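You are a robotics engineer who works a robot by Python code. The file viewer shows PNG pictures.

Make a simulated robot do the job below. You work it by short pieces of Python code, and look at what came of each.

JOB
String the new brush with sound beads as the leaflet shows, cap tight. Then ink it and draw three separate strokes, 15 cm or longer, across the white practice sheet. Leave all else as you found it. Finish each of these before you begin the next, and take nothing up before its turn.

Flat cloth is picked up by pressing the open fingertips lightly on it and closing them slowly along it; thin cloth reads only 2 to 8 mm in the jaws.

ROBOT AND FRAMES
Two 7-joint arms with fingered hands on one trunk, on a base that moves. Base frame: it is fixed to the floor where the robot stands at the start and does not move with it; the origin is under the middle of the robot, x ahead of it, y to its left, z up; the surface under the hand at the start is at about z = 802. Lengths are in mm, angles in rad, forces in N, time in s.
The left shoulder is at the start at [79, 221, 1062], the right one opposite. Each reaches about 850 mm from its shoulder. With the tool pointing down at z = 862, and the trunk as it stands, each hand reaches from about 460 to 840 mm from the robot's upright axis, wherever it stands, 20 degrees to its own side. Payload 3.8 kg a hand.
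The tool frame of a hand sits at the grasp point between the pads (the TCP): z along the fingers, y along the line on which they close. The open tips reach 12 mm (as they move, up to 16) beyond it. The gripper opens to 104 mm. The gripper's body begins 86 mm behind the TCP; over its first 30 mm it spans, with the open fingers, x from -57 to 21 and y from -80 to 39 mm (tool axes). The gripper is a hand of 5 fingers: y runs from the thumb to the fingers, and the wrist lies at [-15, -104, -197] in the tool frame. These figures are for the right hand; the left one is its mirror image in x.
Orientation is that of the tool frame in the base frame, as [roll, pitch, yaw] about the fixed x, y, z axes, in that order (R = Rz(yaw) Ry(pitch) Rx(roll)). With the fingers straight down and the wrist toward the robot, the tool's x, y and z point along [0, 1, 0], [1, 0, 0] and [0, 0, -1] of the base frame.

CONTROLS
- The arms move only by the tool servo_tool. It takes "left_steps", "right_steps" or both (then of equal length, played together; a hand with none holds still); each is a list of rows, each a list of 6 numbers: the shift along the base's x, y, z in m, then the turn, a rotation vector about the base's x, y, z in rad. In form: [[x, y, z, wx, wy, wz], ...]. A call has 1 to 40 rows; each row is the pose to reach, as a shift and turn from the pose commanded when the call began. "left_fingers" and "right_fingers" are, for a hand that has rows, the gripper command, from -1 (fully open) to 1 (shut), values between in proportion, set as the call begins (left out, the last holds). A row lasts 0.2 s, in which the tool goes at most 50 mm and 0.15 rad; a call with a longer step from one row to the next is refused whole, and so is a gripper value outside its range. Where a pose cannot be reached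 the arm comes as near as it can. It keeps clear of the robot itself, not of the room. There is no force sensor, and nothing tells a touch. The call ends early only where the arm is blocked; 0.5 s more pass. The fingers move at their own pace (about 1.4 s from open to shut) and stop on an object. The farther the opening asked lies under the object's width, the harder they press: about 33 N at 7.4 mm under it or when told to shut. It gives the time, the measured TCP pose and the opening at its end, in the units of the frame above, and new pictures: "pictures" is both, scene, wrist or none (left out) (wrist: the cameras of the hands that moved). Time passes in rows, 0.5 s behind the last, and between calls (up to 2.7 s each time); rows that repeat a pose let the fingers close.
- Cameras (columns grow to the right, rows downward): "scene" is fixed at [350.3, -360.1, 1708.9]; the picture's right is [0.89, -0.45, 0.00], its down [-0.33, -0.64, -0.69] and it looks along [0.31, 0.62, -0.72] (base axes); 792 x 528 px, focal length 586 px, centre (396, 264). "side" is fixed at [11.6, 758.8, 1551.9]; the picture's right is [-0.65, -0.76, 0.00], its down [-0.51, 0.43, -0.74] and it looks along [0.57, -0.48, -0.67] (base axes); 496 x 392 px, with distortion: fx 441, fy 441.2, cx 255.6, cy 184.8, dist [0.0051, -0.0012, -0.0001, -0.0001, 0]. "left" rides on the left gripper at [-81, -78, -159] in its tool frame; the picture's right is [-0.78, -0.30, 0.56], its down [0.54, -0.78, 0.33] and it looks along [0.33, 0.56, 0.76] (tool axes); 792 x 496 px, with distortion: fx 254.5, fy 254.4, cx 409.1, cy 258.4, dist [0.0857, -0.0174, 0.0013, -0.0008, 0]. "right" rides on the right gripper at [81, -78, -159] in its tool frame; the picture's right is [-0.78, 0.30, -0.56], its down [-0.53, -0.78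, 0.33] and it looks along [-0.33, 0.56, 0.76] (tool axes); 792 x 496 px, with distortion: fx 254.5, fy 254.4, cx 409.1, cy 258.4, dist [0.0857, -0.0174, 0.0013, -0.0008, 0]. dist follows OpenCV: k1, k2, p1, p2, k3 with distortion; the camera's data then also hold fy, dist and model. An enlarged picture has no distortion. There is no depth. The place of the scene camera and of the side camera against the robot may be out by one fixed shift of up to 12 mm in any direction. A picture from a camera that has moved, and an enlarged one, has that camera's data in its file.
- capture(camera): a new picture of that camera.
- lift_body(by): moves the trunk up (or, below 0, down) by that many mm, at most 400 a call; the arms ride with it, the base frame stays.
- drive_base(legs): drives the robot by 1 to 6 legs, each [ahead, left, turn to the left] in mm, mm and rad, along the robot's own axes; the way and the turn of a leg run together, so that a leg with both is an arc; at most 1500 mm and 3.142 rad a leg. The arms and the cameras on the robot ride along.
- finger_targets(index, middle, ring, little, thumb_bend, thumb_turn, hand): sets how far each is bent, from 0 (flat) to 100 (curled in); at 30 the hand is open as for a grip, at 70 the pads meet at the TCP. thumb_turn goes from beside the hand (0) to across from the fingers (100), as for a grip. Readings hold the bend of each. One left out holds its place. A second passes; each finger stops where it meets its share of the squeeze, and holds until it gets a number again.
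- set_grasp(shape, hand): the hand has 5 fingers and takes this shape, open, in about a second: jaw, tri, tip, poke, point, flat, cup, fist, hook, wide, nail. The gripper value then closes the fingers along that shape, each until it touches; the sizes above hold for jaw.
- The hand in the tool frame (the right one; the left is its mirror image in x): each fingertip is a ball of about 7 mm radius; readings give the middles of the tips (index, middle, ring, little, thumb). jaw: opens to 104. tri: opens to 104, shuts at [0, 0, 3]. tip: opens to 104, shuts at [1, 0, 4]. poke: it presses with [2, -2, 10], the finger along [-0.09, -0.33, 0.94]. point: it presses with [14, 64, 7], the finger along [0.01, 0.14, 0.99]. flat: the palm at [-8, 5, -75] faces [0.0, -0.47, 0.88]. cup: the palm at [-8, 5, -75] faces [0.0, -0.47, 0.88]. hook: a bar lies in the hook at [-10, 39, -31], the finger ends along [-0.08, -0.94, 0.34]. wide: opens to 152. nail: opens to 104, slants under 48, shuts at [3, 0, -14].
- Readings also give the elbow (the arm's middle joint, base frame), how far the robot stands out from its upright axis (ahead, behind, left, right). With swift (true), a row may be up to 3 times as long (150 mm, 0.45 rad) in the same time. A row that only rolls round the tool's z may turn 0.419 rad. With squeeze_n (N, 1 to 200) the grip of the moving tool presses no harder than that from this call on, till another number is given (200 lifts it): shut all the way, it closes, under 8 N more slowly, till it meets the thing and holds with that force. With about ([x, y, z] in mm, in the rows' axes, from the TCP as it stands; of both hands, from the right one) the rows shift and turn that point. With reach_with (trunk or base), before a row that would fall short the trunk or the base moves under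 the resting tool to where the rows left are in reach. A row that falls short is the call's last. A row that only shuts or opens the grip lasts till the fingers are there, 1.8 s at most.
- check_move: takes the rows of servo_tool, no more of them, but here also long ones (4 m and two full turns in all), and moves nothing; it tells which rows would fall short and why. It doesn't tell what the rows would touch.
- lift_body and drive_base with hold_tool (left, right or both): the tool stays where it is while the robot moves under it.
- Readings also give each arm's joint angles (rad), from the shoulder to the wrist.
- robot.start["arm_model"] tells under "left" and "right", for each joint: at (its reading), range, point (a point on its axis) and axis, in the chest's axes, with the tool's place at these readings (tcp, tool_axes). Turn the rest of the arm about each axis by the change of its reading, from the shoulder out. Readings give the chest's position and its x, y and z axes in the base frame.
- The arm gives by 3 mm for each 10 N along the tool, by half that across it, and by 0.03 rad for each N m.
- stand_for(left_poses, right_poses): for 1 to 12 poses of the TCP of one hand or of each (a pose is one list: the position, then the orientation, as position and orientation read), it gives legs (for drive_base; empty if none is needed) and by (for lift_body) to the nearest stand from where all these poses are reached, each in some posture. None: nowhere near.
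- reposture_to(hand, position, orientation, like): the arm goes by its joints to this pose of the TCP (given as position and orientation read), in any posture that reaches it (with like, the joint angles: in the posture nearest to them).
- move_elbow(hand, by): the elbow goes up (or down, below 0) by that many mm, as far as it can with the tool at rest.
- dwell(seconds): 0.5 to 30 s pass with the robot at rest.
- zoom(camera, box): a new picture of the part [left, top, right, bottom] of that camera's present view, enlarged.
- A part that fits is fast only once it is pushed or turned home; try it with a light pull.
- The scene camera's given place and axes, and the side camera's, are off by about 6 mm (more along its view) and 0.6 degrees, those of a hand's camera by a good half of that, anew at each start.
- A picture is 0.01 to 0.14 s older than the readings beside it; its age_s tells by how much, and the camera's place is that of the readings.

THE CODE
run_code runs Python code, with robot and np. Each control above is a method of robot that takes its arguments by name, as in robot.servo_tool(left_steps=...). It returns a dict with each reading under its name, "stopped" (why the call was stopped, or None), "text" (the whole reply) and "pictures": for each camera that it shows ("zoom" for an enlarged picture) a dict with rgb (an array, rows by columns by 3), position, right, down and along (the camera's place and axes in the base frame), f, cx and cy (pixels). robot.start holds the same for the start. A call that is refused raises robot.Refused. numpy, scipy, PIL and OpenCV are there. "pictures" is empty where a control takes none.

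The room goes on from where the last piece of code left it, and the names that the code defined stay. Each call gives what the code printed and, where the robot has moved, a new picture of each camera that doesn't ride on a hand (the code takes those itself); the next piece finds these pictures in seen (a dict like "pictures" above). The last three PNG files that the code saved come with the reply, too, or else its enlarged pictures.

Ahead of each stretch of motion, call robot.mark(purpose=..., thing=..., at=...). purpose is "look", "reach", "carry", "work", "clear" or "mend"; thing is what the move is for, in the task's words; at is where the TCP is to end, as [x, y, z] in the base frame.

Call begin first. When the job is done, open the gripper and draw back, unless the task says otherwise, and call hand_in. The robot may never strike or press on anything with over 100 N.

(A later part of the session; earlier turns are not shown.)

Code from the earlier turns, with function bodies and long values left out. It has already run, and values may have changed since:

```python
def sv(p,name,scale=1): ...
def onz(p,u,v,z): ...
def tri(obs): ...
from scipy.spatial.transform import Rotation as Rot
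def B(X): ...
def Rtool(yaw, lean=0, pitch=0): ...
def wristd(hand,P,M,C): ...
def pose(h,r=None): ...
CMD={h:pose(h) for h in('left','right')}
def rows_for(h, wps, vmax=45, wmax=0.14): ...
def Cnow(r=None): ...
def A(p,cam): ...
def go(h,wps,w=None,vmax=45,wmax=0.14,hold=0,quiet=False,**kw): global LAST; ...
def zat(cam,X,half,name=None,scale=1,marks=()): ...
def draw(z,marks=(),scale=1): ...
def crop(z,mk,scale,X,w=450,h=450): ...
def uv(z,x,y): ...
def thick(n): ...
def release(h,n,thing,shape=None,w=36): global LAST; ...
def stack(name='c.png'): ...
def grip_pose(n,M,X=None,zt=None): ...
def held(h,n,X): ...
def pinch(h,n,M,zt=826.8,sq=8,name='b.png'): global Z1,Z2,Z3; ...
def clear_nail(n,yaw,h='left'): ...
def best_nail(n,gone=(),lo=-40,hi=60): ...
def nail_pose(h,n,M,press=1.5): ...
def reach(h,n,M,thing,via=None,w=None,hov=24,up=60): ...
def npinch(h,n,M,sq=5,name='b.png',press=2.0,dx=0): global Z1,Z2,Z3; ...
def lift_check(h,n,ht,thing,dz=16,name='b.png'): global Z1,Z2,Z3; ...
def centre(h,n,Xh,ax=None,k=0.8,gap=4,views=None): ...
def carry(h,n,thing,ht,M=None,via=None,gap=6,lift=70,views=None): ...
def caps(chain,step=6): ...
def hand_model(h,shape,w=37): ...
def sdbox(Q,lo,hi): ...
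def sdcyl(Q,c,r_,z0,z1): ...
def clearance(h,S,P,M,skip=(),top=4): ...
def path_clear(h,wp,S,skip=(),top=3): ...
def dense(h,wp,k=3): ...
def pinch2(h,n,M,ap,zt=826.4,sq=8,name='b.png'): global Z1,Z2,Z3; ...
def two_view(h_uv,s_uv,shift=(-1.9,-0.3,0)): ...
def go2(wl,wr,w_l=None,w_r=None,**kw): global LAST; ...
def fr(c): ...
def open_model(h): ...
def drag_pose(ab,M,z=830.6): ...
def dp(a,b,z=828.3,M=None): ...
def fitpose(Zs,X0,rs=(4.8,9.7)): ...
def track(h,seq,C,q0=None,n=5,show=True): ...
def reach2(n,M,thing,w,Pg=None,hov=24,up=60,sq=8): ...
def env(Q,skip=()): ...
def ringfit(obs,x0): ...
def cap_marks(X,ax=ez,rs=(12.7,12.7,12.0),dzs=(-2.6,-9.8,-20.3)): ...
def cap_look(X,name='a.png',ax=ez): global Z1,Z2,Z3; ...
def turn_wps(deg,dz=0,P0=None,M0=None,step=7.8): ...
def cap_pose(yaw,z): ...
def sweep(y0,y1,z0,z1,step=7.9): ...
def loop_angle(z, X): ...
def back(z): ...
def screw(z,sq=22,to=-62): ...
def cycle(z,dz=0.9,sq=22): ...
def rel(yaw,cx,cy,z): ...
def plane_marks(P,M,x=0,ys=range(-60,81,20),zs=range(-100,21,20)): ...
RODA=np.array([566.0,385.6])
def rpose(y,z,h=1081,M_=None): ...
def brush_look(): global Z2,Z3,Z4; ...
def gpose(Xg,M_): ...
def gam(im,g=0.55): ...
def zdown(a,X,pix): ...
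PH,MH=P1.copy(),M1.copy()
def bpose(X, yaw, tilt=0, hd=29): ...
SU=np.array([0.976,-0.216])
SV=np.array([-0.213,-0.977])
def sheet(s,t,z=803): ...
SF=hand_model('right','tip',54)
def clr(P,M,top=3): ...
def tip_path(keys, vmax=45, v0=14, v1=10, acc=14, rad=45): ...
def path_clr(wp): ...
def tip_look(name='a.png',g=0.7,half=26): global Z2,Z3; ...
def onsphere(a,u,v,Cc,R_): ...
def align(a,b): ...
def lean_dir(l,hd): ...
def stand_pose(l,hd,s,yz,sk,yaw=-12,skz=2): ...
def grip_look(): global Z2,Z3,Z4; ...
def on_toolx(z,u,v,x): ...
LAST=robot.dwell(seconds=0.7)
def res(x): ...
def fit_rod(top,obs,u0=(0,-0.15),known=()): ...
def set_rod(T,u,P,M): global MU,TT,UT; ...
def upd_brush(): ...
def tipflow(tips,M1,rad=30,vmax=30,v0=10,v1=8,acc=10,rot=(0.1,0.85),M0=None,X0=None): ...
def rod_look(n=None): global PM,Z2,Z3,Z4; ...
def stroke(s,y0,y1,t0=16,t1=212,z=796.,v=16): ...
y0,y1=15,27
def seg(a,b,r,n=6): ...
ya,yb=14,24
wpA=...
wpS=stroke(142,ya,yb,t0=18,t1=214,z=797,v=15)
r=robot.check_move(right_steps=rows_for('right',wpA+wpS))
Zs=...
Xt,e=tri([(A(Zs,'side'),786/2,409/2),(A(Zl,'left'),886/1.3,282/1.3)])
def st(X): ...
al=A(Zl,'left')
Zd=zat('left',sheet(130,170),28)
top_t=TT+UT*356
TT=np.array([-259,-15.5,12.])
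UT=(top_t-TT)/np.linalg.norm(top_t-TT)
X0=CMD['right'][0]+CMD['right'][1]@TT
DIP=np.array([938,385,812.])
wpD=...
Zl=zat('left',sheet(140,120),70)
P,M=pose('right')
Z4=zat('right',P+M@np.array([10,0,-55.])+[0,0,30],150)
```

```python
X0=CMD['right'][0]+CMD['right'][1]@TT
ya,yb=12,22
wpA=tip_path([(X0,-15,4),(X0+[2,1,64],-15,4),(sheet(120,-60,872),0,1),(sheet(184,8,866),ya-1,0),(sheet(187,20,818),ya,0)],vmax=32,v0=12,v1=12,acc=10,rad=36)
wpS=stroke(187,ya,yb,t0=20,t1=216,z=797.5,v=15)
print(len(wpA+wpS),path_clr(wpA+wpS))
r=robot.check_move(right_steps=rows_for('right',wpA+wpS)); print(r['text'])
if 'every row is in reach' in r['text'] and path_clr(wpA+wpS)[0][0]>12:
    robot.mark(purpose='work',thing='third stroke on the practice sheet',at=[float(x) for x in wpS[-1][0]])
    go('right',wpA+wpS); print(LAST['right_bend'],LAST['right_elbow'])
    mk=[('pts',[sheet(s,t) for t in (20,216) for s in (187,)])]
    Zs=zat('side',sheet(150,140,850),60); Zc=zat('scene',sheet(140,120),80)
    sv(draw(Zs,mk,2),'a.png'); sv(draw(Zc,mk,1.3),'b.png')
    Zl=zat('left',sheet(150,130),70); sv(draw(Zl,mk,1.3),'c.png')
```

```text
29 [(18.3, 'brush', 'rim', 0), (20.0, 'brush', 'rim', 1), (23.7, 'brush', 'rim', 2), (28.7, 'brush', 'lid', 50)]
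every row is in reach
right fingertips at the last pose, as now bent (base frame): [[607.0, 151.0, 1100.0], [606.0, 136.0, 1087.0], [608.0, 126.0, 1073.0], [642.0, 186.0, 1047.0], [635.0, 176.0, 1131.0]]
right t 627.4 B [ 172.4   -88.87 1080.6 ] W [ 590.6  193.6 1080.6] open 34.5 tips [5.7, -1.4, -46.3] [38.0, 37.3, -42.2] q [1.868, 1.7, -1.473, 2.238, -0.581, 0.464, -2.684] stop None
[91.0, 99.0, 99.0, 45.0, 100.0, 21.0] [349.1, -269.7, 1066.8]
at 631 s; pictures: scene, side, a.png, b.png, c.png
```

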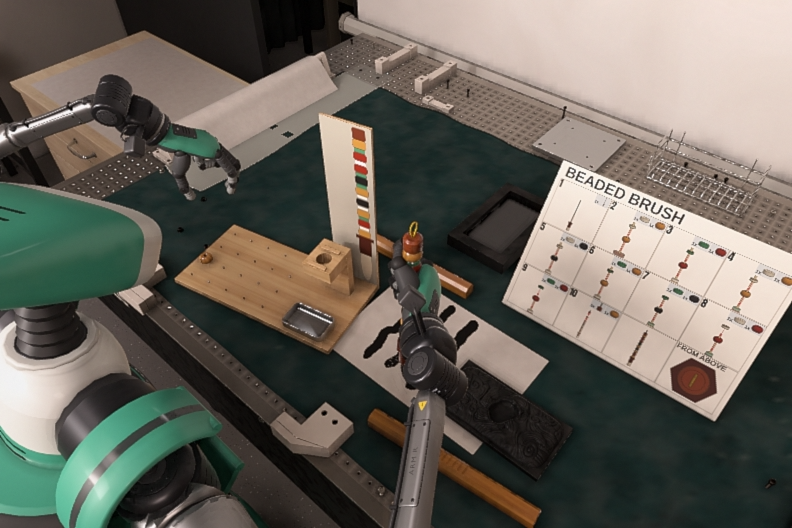

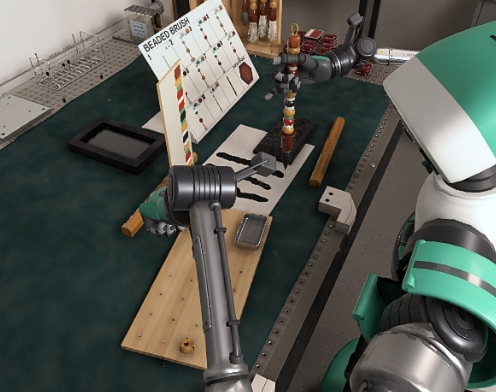

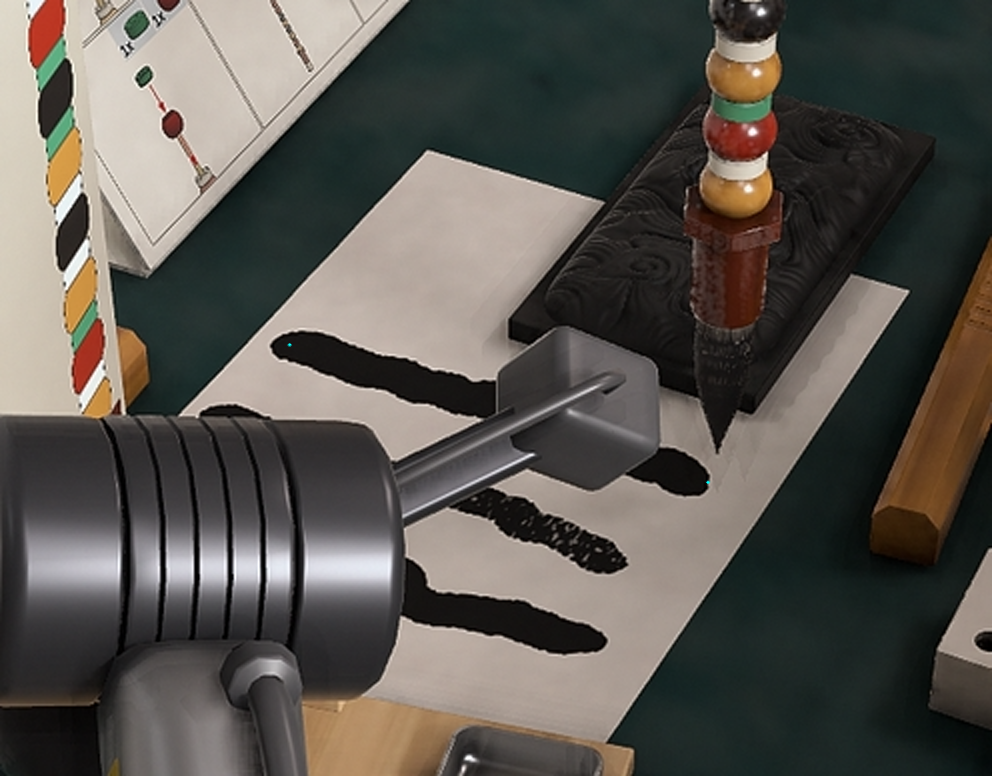

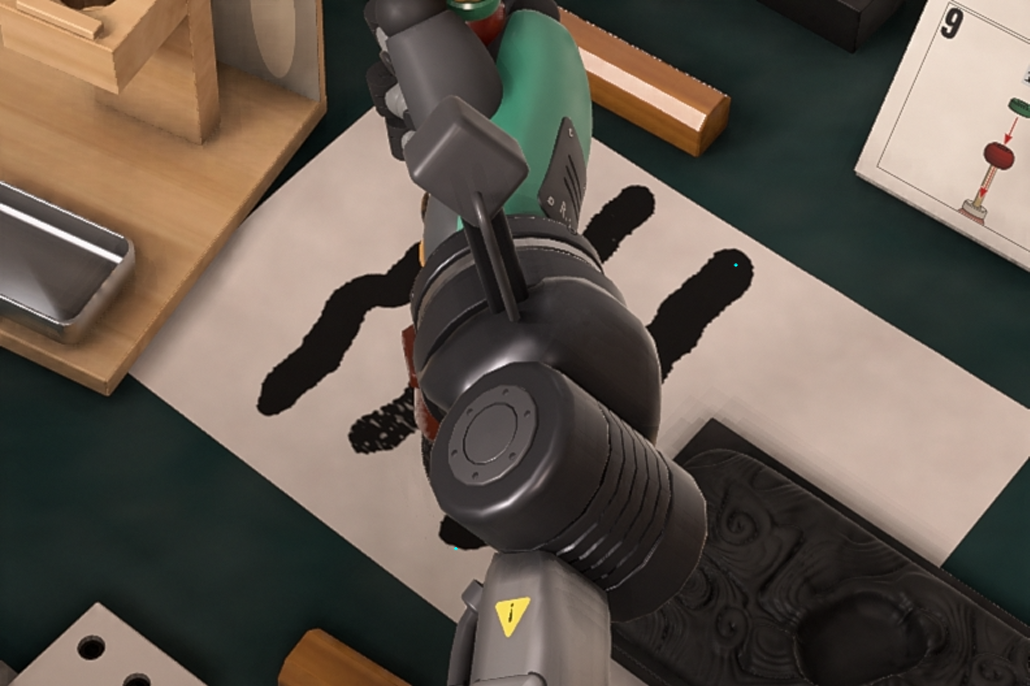

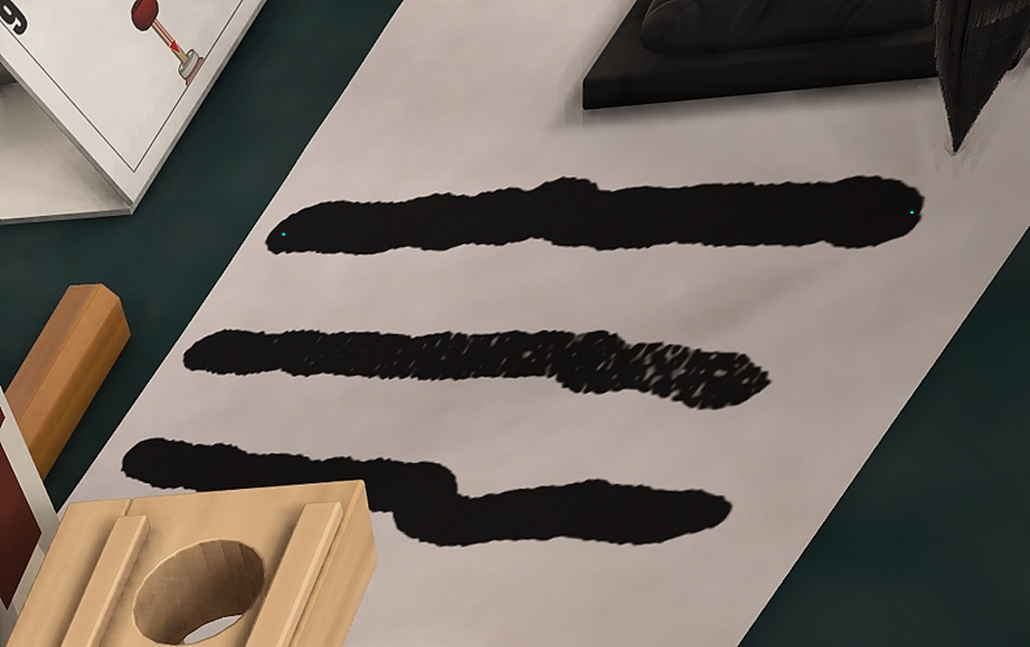

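```python
al=A(Zl,'left')
E=[onz(al,x/1.3,y/1.3,803) for x,y in ((266,243),(923,204))]; print('3',[st(x).round() for x in E],np.linalg.norm(E[0]-E[1]))
Xt,e=tri([(A(Zs,'side'),717/2,454/2),(al,955/1.3,151/1.3)]); P,M=pose('right'); print(Xt,e,P+M@TT,M.T@(Xt-P),TT)
print('UT',UT,'top',top_t, 'PH',PH,MH, 'rod in old hold', MH.T@(np.r_[RODA[:2],PH[2]]-PH))
TT=(TT+M.T@(Xt-P))/2; UT=(top_t-TT)/np.linalg.norm(top_t-TT); upd_brush(); M15=Rtool(15,-90); MU=align(M15@UT,np.array([0,0,1.]))@M15
print(TT,UT,np.linalg.norm(top_t-TT))
C=Cnow(); H=np.r_[RODA[:2],0.]
def clrh(P,M,top=3):
    b=SF.pop('brush'); o=clr(P,M,top); SF['brush']=b; return o
for yaw in (5,15,22,30,40):
    print('yaw',yaw)
    for z in (960,826):
        p,m=bpose(H+[0,0,z],yaw); print('  ',z,p.round(),int(wristd('right',p,m,C)),clrh(p,m))
    track('right',[('up',*bpose(sheet(150,215,975),yaw)),('over',*bpose(H+[0,0,965],yaw)),('in',*bpose(H+[0,0,826],yaw))],C)
print(SF['index'].round(),SF['curl'].round())
```

```text
3 [array([183.,  15.]), array([190., 218.])] 202.46956400826076
[591.37 163.22 847.52] [0.62, 0.62] [611.47 143.96 826.5 ] [-231.59  -25.37   31.17] [-259.   -15.5   12. ]
UT [ 0.96  0.07 -0.28] top [ 77.57   9.24 -87.91] PH [ 553.26  450.46 1079.79] [[-0.05  0.96 -0.26]
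 [ 0.01  0.26  0.97]
 [ 1.    0.05 -0.02]] rod in old hold [ -1.3   -4.55 -65.92]
[-245.3   -20.44   21.59] [ 0.94  0.09 -0.32] 342.21599771368903
yaw 5
   960 [ 560.  444. 1200.] 371 [(13.5, 'little', 'card'), (36.1, 'curl', 'card'), (43.9, 'index', 'card')]
   826 [ 560.  444. 1066.] 330 [(13.5, 'little', 'card'), (22.1, 'thumb', 'card'), (33.1, 'curl', 'card')]
up 326 err 0.0 [ 1.79  1.41 -0.88  2.24 -1.61  0.79 -1.41] margin 0.28 elbow [ 417. -233. 1083.]
over 374 err 0.0 [ 1.87  0.64 -1.07  2.05 -2.3   1.09 -0.92] margin 0.46 elbow [ 533.  -44. 1095.]
in 330 err 0.0 [ 1.53  0.72 -1.16  2.22 -2.7   0.98 -0.8 ] margin 0.16 elbow [ 524.  -69. 1011.]
yaw 15
   960 [ 550.  442. 1200.] 379 [(15.7, 'little', 'card'), (38.1, 'curl', 'card'), (46.8, 'index', 'card')]
   826 [ 550.  442. 1066.] 339 [(15.7, 'little', 'card'), (24.5, 'thumb', 'card'), (35.3, 'curl', 'card')]
up 347 err 0.0 [ 1.8   1.43 -0.92  2.16 -1.28  0.73 -1.76] margin 0.36 elbow [ 414. -235. 1083.]
over 382 err 0.0 [ 1.85  0.7  -1.06  2.02 -2.1   0.9  -1.12] margin 0.5 elbow [ 530.  -61. 1090.]
in 339 err 0.0 [ 1.48  0.78 -1.1   2.18 -2.5   0.77 -1.01] margin 0.33 elbow [ 518.  -85. 1004.]
yaw 22
   960 [ 543.  439. 1200.] 389 [(18.2, 'little', 'card'), (40.2, 'curl', 'card'), (49.4, 'index', 'card')]
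   826 [ 543.  439. 1066.] 350 [(18.2, 'little', 'card'), (26.9, 'thumb', 'card'), (37.5, 'curl', 'card')]
up 363 err 0.0 [ 1.8   1.41 -0.94  2.09 -1.05  0.74 -2.  ] margin 0.42 elbow [ 417. -233. 1082.]
over 391 err 0.0 [ 1.86  0.73 -1.08  1.98 -1.91  0.79 -1.29] margin 0.53 elbow [ 528.  -71. 1091.]
in 350 err 0.0 [ 1.49  0.81 -1.1   2.14 -2.3   0.64 -1.21] margin 0.37 elbow [ 516.  -94. 1008.]
yaw 30
   960 [ 536.  436. 1200.] 403 [(21.9, 'little', 'card'), (42.2, 'curl', 'card'), (49.9, 'palm', 'card')]
   826 [ 536.  436. 1066.] 365 [(21.9, 'little', 'card'), (30.5, 'thumb', 'card'), (37.7, 'curl', 'card')]
up 383 err 0.0 [ 1.79  1.38 -0.96  2.01 -0.83  0.8  -2.24] margin 0.5 elbow [ 424. -228. 1081.]
over 405 err 0.0 [ 1.88  0.76 -1.11  1.92 -1.64  0.69 -1.56] margin 0.59 elbow [ 526.  -77. 1094.]
in 365 err 0.0 [ 1.53  0.84 -1.15  2.08 -1.96  0.51 -1.52] margin 0.43 elbow [ 515. -101. 1019.]
yaw 40
   960 [ 528.  429. 1200.] 424 [(20.9, 'little', 'card'), (39.1, 'curl', 'card'), (45.2, 'palm', 'card')]
   826 [ 528.  429. 1066.] 389 [(20.9, 'little', 'card'), (35.9, 'thumb', 'card'), (36.1, 'curl', 'card')]
up 409 err 0.0 [ 1.79  1.33 -0.97  1.9  -0.64  0.93 -2.46] margin 0.54 elbow [ 438. -217. 1080.]
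over 426 err 0.0 [ 1.85  0.74 -1.09  1.83 -1.28  0.69 -1.94] margin 0.69 elbow [ 527.  -73. 1089.]
in 389 err 0.0 [ 1.5   0.82 -1.11  1.99 -1.46  0.51 -2.05] margin 0.53 elbow [ 515.  -97. 1013.]
[[  5.  -8. -54.   8.]
 [  5.  -7. -47.   8.]
 [  5.  -6. -40.   8.]
 [  5.  -6. -33.   8.]
 [  5.  -6. -33.   8.]
 [  5.   0. -32.   9.]
 [  5.   6. -32.   9.]
 [  6.  12. -31.   9.]
 [  6.  18. -31.   9.]
 [  6.  24. -30.  10.]
 [  6.  24. -30.  10.]
 [  6.  25. -36.  10.]
 [  5.  26. -42.  10.]
 [  5.  27. -48.  11.]
 [  5.  27. -54.  11.]
 [  5.  28. -60.  11.]
 [  4.  29. -66.  12.]
 [  4.  30. -72.  12.]] [[-12.  32. -68.  11.]
 [-12.  31. -62.  11.]
 [-11.  31. -56.  10.]
 [-11.  30. -50.  10.]
 [-11.  29. -43.  10.]
 [-10.  29. -37.   9.]
 [-10.  28. -31.   9.]
 [-10.  28. -31.   9.]
 [-10.  21. -31.   9.]
 [-10.  14. -31.   9.]
 [ -9.   6. -31.   9.]
 [ -9.  -1. -31.   8.]
 [ -9.  -1. -31.   8.]
 [ -9.  -2. -39.   8.]
 [ -9.  -3. -47.   8.]
 [-29.  28. -72.  11.]
 [-29.  27. -66.  11.]
 [-28.  27. -60.  10.]
 [-28.  26. -54.  10.]
 [-28.  25. -48.  10.]
 [-27.  25. -42.   9.]
 [-27.  24. -36.   9.]
 [-27.  24. -36.   9.]
 [-27.  17. -37.   9.]
 [-26.  10. -38.   9.]
 [-26.   2. -38.   9.]
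 [-26.  -5. -39.   8.]
 [-46.  20. -78.  11.]
 [-46.  18. -71.  11.]
 [-45.  17. -65.  10.]
 [-45.  15. -58.  10.]
 [-44.  14. -52.   9.]
 [-44.  12. -45.   9.]
 [-44.  12. -45.   9.]
 [-43.   6. -47.   9.]
 [-42.   0. -48.   9.]
 [-41.  -6. -50.   9.]
 [-40. -12. -52.   8.]]
at 631 s; pictures: none, as the robot has not moved
```

```python
Ttop=P+M@top_t
for a_,x,y in ((A(Zs,'side'),717/2,454/2),(al,955/1.3,151/1.3)):
    X=onsphere(a_,x,y,Ttop,356)[1]; print(X,M.T@(X-P))
TT=np.array([-263.5,-14.5,8.]); UT=(top_t-TT)/np.linalg.norm(top_t-TT); print(np.linalg.norm(top_t-TT)); upd_brush(); MU=align(M15@UT,np.array([0,0,1.]))@M15
print(al['position'])
# line of sight from the scene camera to the hole against the arm
cam=A(Zc,'scene')['position']
def segd(p0,p1,q0,q1):
    t=np.linspace(0,1,200)[:,None]; a=p0+(p1-p0)*t; b=q0+(q1-q0)*t; return np.linalg.norm(a[:,None]-b[None],axis=2).min()
for yaw in (-10,0,10,20,30,40,50):
    for z in (950,900):
        p,m=bpose(H+[0,0,z],yaw); W_=p+m@np.array([-15,-104,-197]); el=np.array([528,-65,1090.]); tgt=H+[0,0,940]
        print(yaw,z,'forearm',round(segd(tgt,cam,W_,el)),'hand',round(segd(tgt,cam,W_,p+m@np.array([-10,0,-80]))),clrh(p,m,1))
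```

```text
[611.4  142.61 822.42] [-263.22  -16.34   11.83]
[610.45 139.44 822.38] [-263.77  -18.43    9.34]
355.0905781389423
[ 339.32  477.07 1191.07]
-10 950 forearm 25 hand 145 [(10.4, 'little', 'card')]
-10 900 forearm 37 hand 118 [(10.4, 'little', 'card')]
0 950 forearm 13 hand 122 [(11.3, 'little', 'card')]
0 900 forearm 25 hand 94 [(11.3, 'little', 'card')]
10 950 forearm 3 hand 103 [(14.0, 'little', 'card')]
10 900 forearm 9 hand 71 [(14.0, 'little', 'card')]
20 950 forearm 20 hand 93 [(18.3, 'little', 'card')]
20 900 forearm 11 hand 58 [(18.3, 'little', 'card')]
30 950 forearm 41 hand 95 [(24.1, 'little', 'card')]
30 900 forearm 34 hand 61 [(24.1, 'little', 'card')]
40 950 forearm 62 hand 109 [(23.9, 'little', 'card')]
40 900 forearm 58 hand 79 [(23.9, 'little', 'card')]
50 950 forearm 81 hand 130 [(23.5, 'little', 'card')]
50 900 forearm 80 hand 103 [(23.5, 'little', 'card')]
at 631 s; pictures: none, as the robot has not moved
```

```python
Pc,Mc=CMD['right']; X0=Pc+Mc@TT
Pe,Me=bpose(H+[0,0,949],40)
wp=tipflow([X0+[-3,12,105],H+[8,-75,984],H+[0,0,980],H+[0,0,949]],Me,rad=[70,45,18],vmax=32,v0=12,v1=7,acc=9,rot=(0.05,0.85))
print(len(wp),path_clr(wp)); r=robot.check_move(right_steps=rows_for('right',wp)); print(r['text'])
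for p,m,_ in wp: print((p+m@TT).round(),clr(p,m,1))
def hole_look(z=945,half=22,hs=16):
    global Zl,Zc
    P,M=pose('right'); Xc=H+[0,0,z]
    Zl=zat('left',Xc,half*1.6); Zc=zat('scene',Xc,hs)
    mk=[('ring',H+[0,0,936],14.25),('pts',[H+[0,0,k] for k in (936,946,956,976,996)])]
    sv(gam(np.hstack([crop(Zl,mk,1.4,Xc,640,690),crop(Zc,mk,1.32,Xc,640,690)]),0.75),'a.png')
if 'every row is in reach' in r['text'] and path_clr(wp)[0][0]>8:
    robot.mark(purpose='carry',thing='brush back to its holder',at=[float(x) for x in Pe])
    go('right',wp,hold=1); print(LAST['right_bend'],LAST['right_elbow']); hole_look(955,24,20)
```

```text
14 [(6.5, 'brush', 'block', 27), (10.0, 'brush', 'block', 26), (13.5, 'brush', 'block', 25), (21.4, 'brush', 'block', 24)]
every row is in reach
right fingertips at the last pose, as now bent (base frame): [[548.0, 399.0, 1224.0], [552.0, 385.0, 1212.0], [556.0, 377.0, 1199.0], [571.0, 444.0, 1171.0], [567.0, 433.0, 1255.0]]
[618. 138. 836.] [(37.9, 'brush', 'lid')]
[617. 140. 857.] [(51.1, 'brush', 'lid')]
[616. 146. 886.] [(77.2, 'brush', 'lid')]
[612. 160. 914.] [(108.7, 'brush', 'lid')]
[606. 183. 936.] [(137.0, 'little', 'card')]
[599. 210. 950.] [(113.5, 'little', 'card')]
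[592. 240. 960.] [(92.4, 'little', 'card')]
[584. 269. 970.] [(78.1, 'little', 'card')]
[578. 299. 978.] [(60.3, 'brush', 'block')]
[572. 331. 982.] [(43.7, 'brush', 'block')]
[568. 362. 981.] [(38.7, 'brush', 'block')]
[566. 384. 972.] [(29.2, 'brush', 'block')]
[566. 386. 956.] [(13.5, 'brush', 'block')]
[566. 386. 949.] [(6.5, 'brush', 'block')]
at 635 s; pictures: scene, side
```

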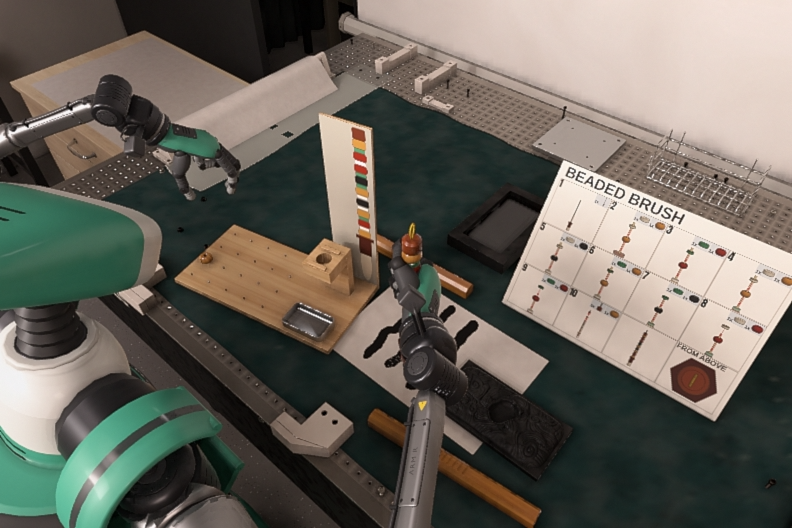

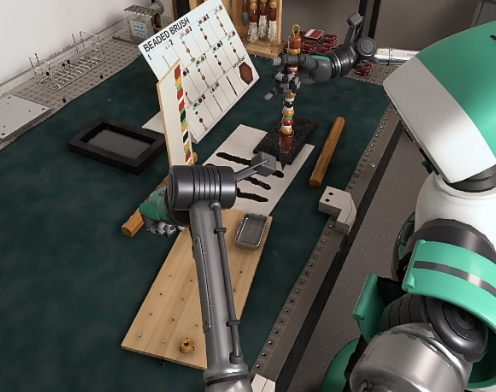

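```python
robot.mark(purpose='carry',thing='brush back to its holder',at=[float(x) for x in Pe])
go('right',wp,hold=1); print(LAST['right_bend'],LAST['right_elbow']); hole_look(955,24,20)
```

```text
right t 639.3 B [ -63.55   -7.5  1206.3 ] W [ 523.9  434.1 1206.3] open 34.5 tips [5.7, -1.4, -46.3] [38.0, 37.3, -42.2] q [2.138, 0.808, -1.459, 1.843, -0.967, 0.464, -2.068] stop None
[91.0, 99.0, 98.0, 45.0, 98.0, 21.0] [510.8, -91.7, 1139.8]
at 642 s; pictures: scene, side, a.png
```

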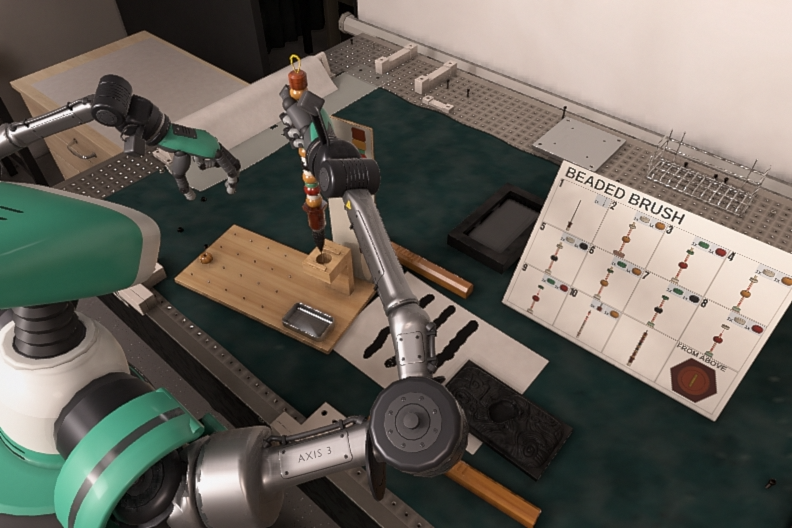

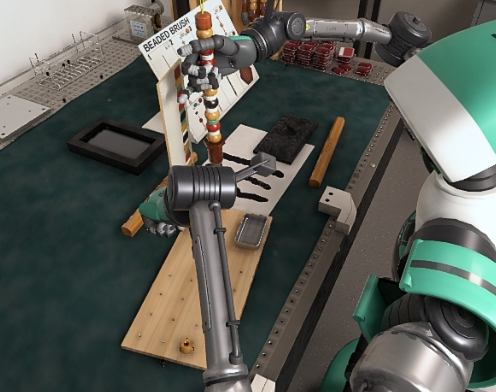

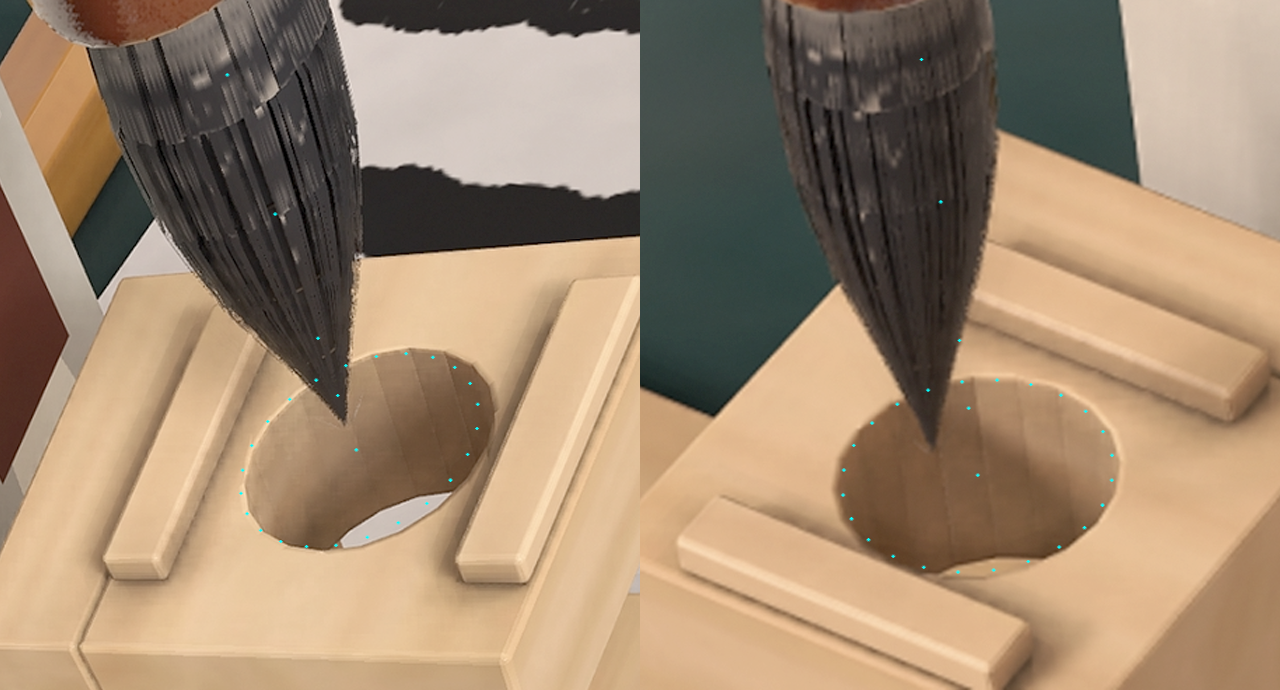

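```python
Xt,e=tri([uv(Zl,345-13,425),uv(Zc,933-640,448)]); P,M=pose('right'); print(Xt,e,'off',Xt-H,'pred',P+M@TT,'tool',M.T@(Xt-P), np.linalg.norm(Xt-(P+M@top_t)))
Ttop=P+M@top_t; print('top',Ttop, 'lean',(Ttop-Xt)/356)
Xr,e=tri([uv(Zl,212-13,30),uv(Zc,877-640,10)]); print(Xr,e)
```

```text
[563.36 387.05 942.54] [2.1, 2.1] off [ -2.64   1.45 942.54] pred [567.34 386.76 950.22] tool [-269.93  -17.83   12.75] 362.7893714484254
top [ 567.29  387.79 1305.31] lean [0.01 0.   1.02]
[ 563.2   387.18 1004.12] [1.15, 1.15]
at 642 s; pictures: none, as the robot has not moved
```

```python
Pc,Mc=CMD['right']; Pn=Pc+[2.7,-1.5,-62]
robot.mark(purpose='carry',thing='brush into its holder',at=[float(x) for x in Pn])
go('right',[(Pc+[2.7,-1.5,-8],Mc),(Pc+[2.7,-1.5,-54],Mc,16),(Pn,Mc)]); print(LAST['right_bend']); hole_look(962,30,22)
```

```text
right t 643.8 B [ -61.4    -8.98 1143.1 ] W [ 523.9  431.5 1143.1] open 34.2 tips [5.7, -1.4, -46.3] [37.4, 36.8, -42.4] q [2.063, 0.86, -1.529, 1.937, -0.988, 0.354, -2.143] stop None
[91.0, 99.0, 98.0, 45.0, 99.0, 21.0]
at 646 s; pictures: scene, side, a.png
```

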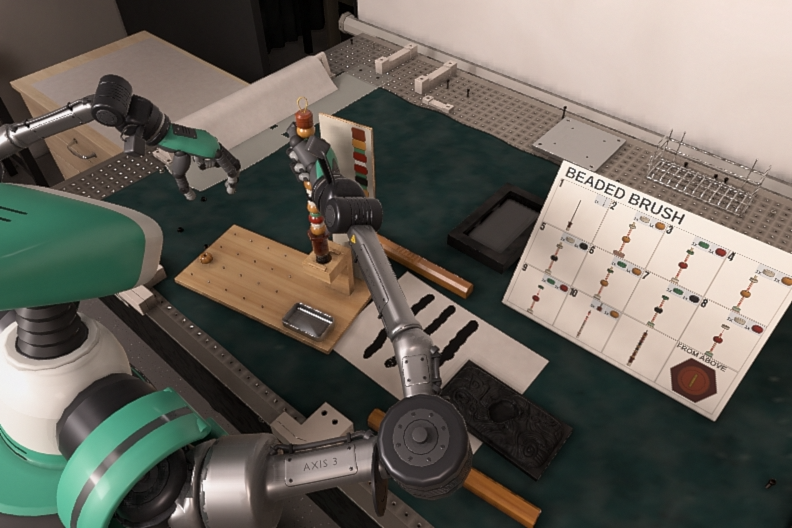

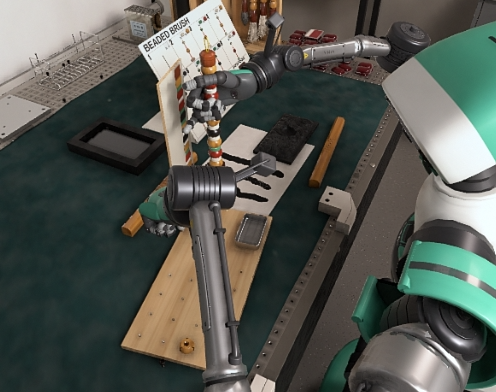

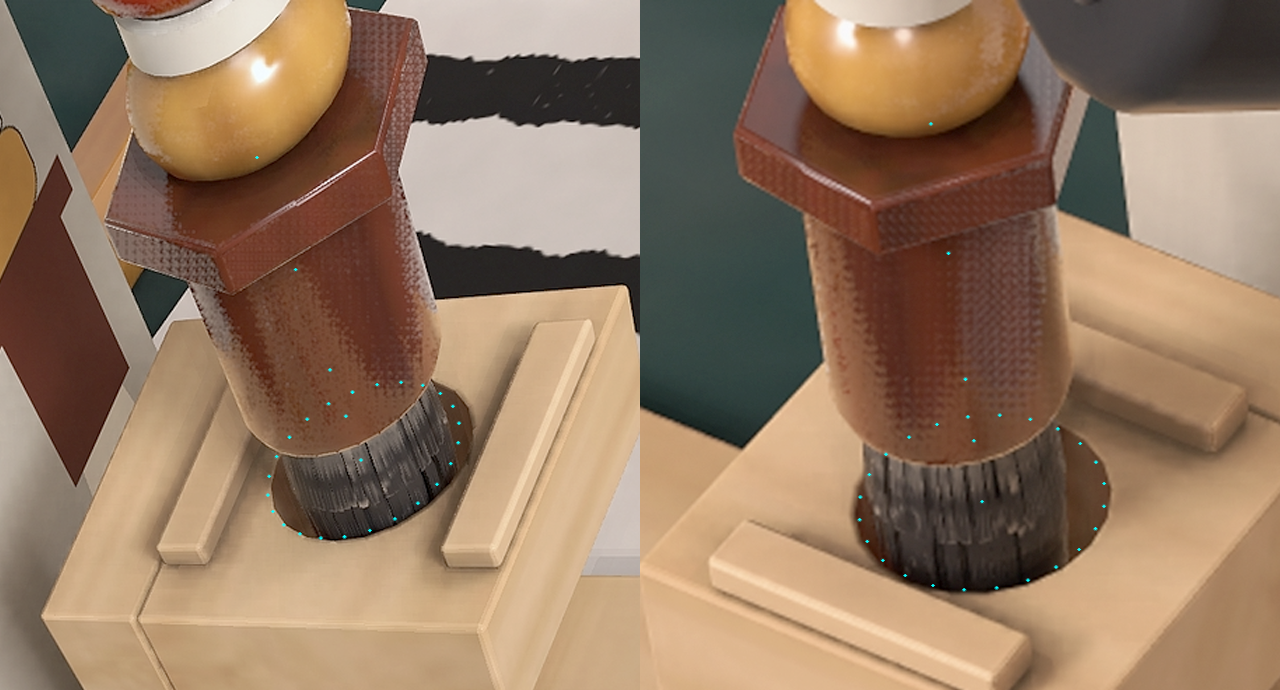

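```python
def hexang(z,pts,dx=0):
    best=None
    for zz in np.arange(935,1020,0.5):
        Q=np.array([onz(*uv(z,x-dx,y),zz) for x,y in pts])[:,:2]
        d=np.diff(Q,axis=0); ang=(np.degrees(np.arctan2(d[:,1],d[:,0]))-29+90+30)%60-30
        # centre from the first three corners
        c=Q[0]+Q[2]-Q[1]; err=np.linalg.norm(c-H[:2])
        if best is None or err<best[0]: best=(err,zz,c,ang,np.linalg.norm(d,axis=1))
    return best
print(hexang(Zl,[(107,222),(219,252),(378,150),(413,20)],8)); print(hexang(Zc,[(737,133),(877,207),(1053,160)],640))
```

```text
(np.float64(0.048919401550140844), np.float64(1001.5), array([565.96, 385.57]), array([15.22, 15.21, 13.76]), array([20.17, 20.52, 20.14]))
(np.float64(1.4957708396241212), np.float64(1002.0), array([564.54, 385.91]), array([-1.37, -4.09]), array([20.46, 20.1 ]))
at 646 s; pictures: none, as the robot has not moved
```

```python
Pc,Mc=CMD['right']; d=np.array([1.5,-0.3,0]); Pn=Pc+d+[0,0,-58]
robot.mark(purpose='carry',thing='brush into its holder',at=[float(x) for x in Pn])
go('right',[(Pc+d+[0,0,-6],Mc),(Pc+d+[0,0,-24],Mc,6),(Pc+d+[0,0,-50],Mc,13),(Pn,Mc,4)]); print(LAST['right_bend']); hole_look(950,30,22)
P,M=pose('right'); Z4=zat('right',P+M@np.array([10,0,-55.])+[0,0,30],150); sv(draw(Z4,[('pts',[P+M@top_t,H+[0,0,1180]])]),'b.png')
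```

```text
STOPPED clock: 649.1
left_position: [423.8, 554.5, 1028.8]
left_orientation: [-3.139, 0.0, 1.481]
left_opening: 55.1
left_shape: tri
left_bend: [48.0, 49.0, 95.0, 96.0, 49.0, 100.0]
left_fingertips: [[-9.4, 35.0, 5.0], [8.7, 34.2, 3.6], [25.0, -6.7, -55.3], [37.0, -8.7, -61.8], [-0.2, -35.9, 3.3]]
left_joint angles: [2.206, 1.382, -1.428, 2.213, 1.702, -1.347, 0.414]
left_elbow: [44.1, 700.9, 1098.9]
right_position: [530.3, 430.9, 1107.8]
right_orientation: [2.836, -1.238, 2.559]
right_opening: 34.4
right_shape: fingers
right_bend: [91.0, 99.0, 96.0, 45.0, 99.0, 21.0]
right_fingertips: [[5.9, -1.1, -44.6], [-8.4, -10.0, -55.1], [-25.5, -14.8, -57.2], [-42.7, 41.8, -13.2], [37.6, 36.1, -41.3]]
right_joint angles: [2.033, 0.881, -1.567, 1.976, -1.084, 0.304, -2.142]
right_elbow: [511.8, -108.5, 1107.6]
right joints allow a turn about the tool's z of: [6.283, -0.524]
trunk travel left (down, up): [-152.0, 304.0]
robot x, y, heading: [88.3, 178.9, 0.389]
stands out: [569.0, 373.0, 571.0, 491.0]
chest position: [130.1, 194.4, 1072.4]
chest axes: [[0.8978, 0.3662, -0.2446], [-0.3777, 0.9259, -0.0001], [0.2265, 0.0925, 0.9696]]
stopped in row 8 (right hand): the arm was blocked; the commanded pose is now the measured one
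[91.0, 99.0, 96.0, 45.0, 99.0, 21.0]
at 653 s; pictures: scene, side, a.png, b.png
```

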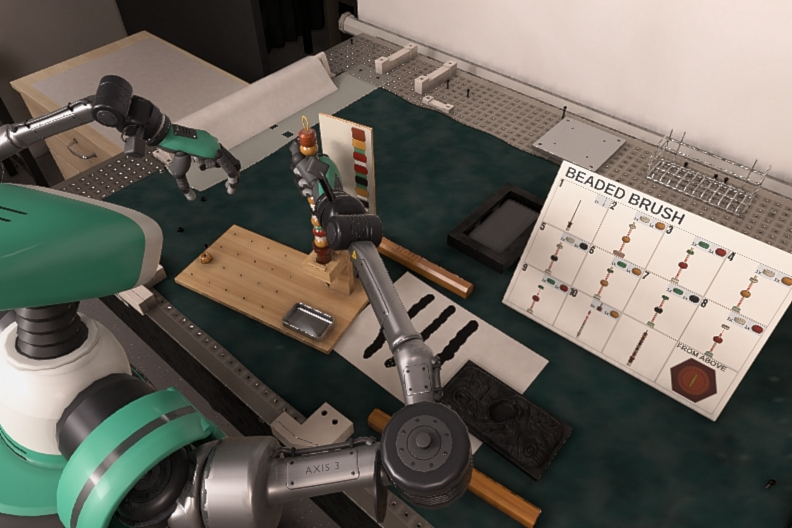

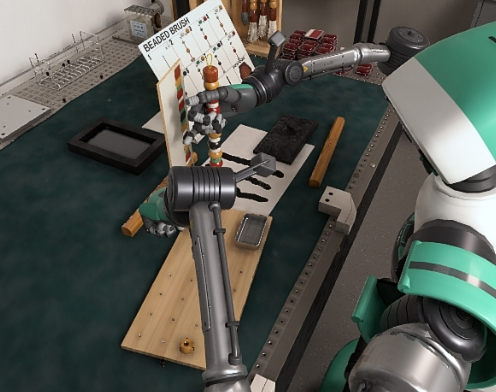

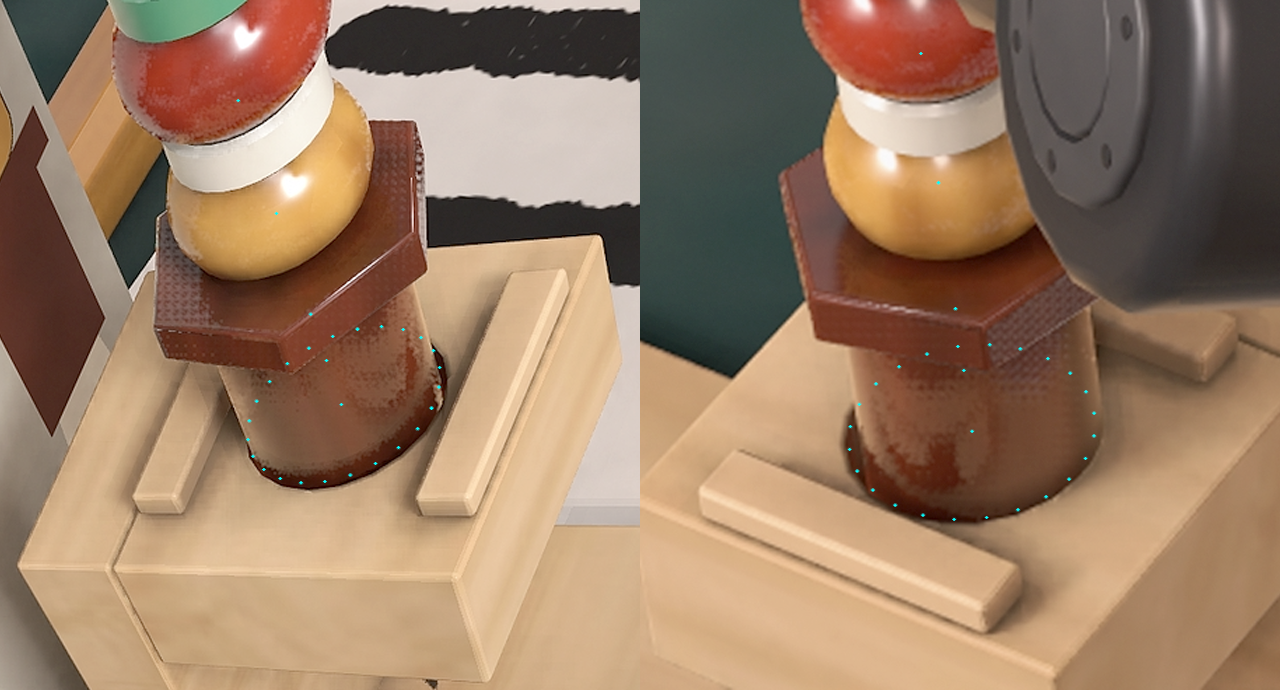

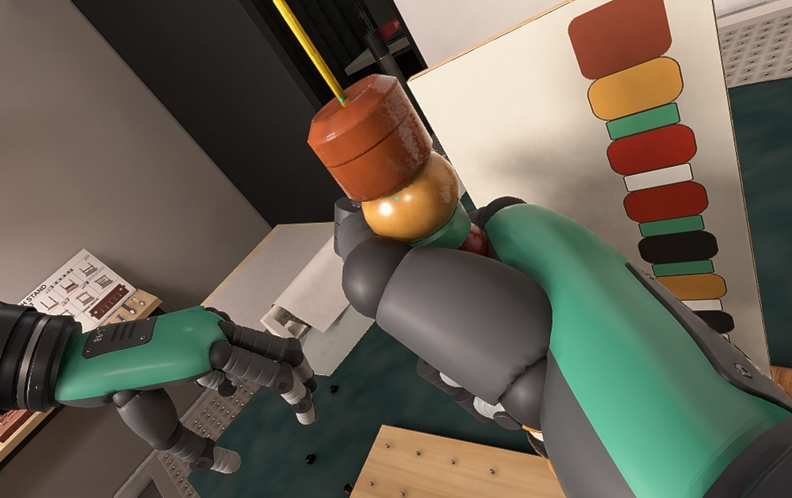

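```python
P,M=pose('right'); print('top by hand',P+M@top_t,'hole',H, 'hand rot err',np.degrees(Rot.from_matrix(M@Mc.T).as_rotvec()))
Z2=zat('scene',H+[0,0,1080],75); Z3=zat('side',H+[0,0,1120],60)
mk=[('pts',[H+[0,0,k] for k in range(940,1221,20)])]
sv(gam(draw(Z2,mk,1.5),0.8),'a.png'); sv(gam(draw(Z3,mk,2),0.8),'b.png')
print(hexang(Zl,[(155,330),(283,336),(413,232),(414,121)],6)); print(hexang(Zc,[(781,175),(808,303),(987,322)],640))
```

```text
top by hand [ 567.8   385.07 1209.41] hole [566.  385.6   0. ] hand rot err [-0.76 -3.01 -0.72]
(np.float64(1.5149526768868067), np.float64(974.0), array([566.33, 387.08]), array([29.06, 27.76, 24.81]), array([20.13, 19.82, 19.84]))
(np.float64(1.9594654281664832), np.float64(974.0), array([567.88, 385.04]), array([18.23, 25.58]), array([21.33, 20.56]))
at 658 s; pictures: a.png, b.png
```

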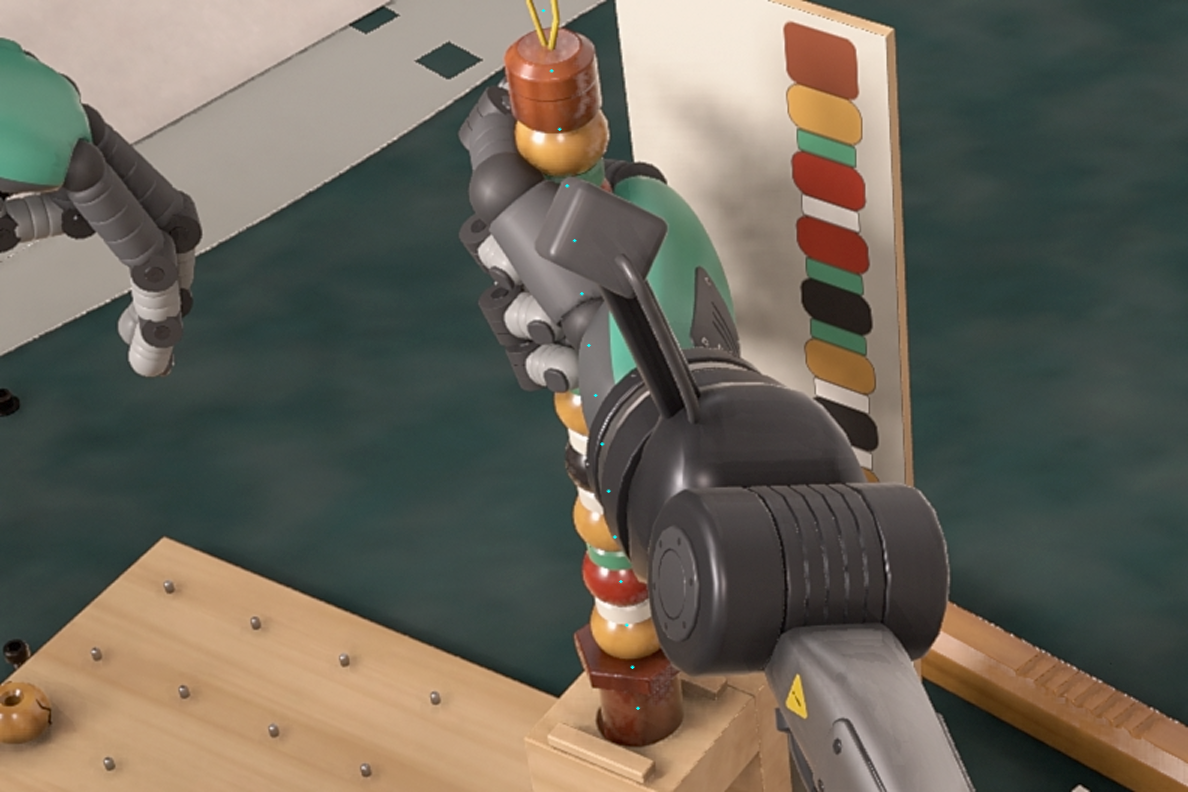

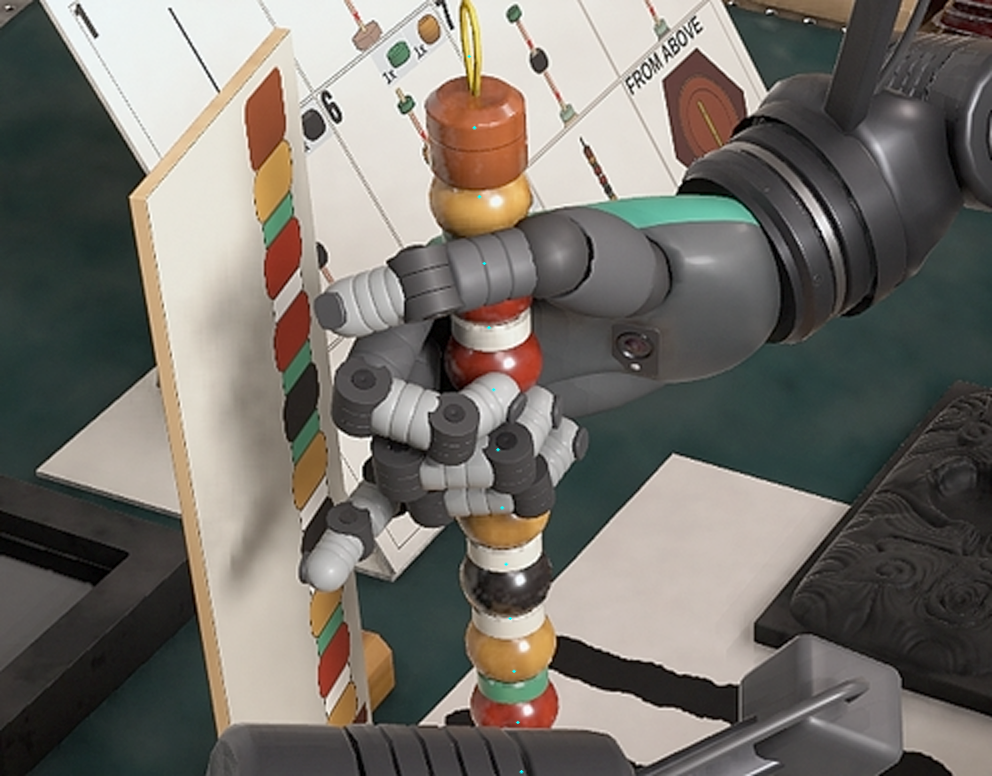

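```python
Z2['off']=(0,0,1.5); print('hex now',hexang(Z2,[(575,633),(591,675),(645,682)]))
TTm=np.array([-269.9,-17.8,12.75]); UT=(top_t-TTm)/np.linalg.norm(top_t-TTm); TT=top_t-356*UT; upd_brush(); MU=align(M15@UT,np.array([0,0,1.]))@M15
def hp(ztop,yaw,d=(0,0)): return bpose(H+[d[0],d[1],ztop-356],yaw)
CMD['right']=pose('right')
wp=[(*hp(1210,40),4)]+[(*hp(1210-23*f,40-22*f),50) for f in np.linspace(1/7,1,7)]
print([clrh(p,m,1) for p,m,_ in wp[::3]])
robot.mark(purpose='mend',thing='brush into its holder',at=[float(x) for x in wp[-1][0]])
go('right',wp); print(LAST['right_bend'],LAST['right_fingertips']); P,M=pose('right'); print('top by hand',P+M@top_t,np.degrees(Rot.from_matrix(M@CMD['right'][1].T).as_rotvec()))
hole_look(950,30,22)
```

```text
hex now (np.float64(0.18665303252635604), np.float64(973.0), array([565.85, 385.71]), array([24.4 , 23.78]), array([21.71, 18.77]))
[[(22.9, 'little', 'card')], [(23.5, 'little', 'card')], [(18.1, 'little', 'card')]]
right t 660.8 B [ -60.82   12.34 1091.4 ] W [ 541.8  443.1 1091.4] open 34.0 tips [6.1, -0.9, -45.5] [36.5, 37.1, -41.2] q [2.929, 0.419, -2.553, 2.171, -0.522, -0.485, -1.988] stop None
[91.0, 99.0, 98.0, 45.0, 100.0, 22.0] [[6.1, -0.9, -45.5], [-9.0, -8.2, -55.7], [-23.8, -15.6, -58.4], [-42.7, 41.8, -13.2], [36.5, 37.1, -41.2]]
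top by hand [ 563.32  382.96 1190.14] [ 0.71 -0.27  0.17]
at 663 s; pictures: scene, side, a.png
```

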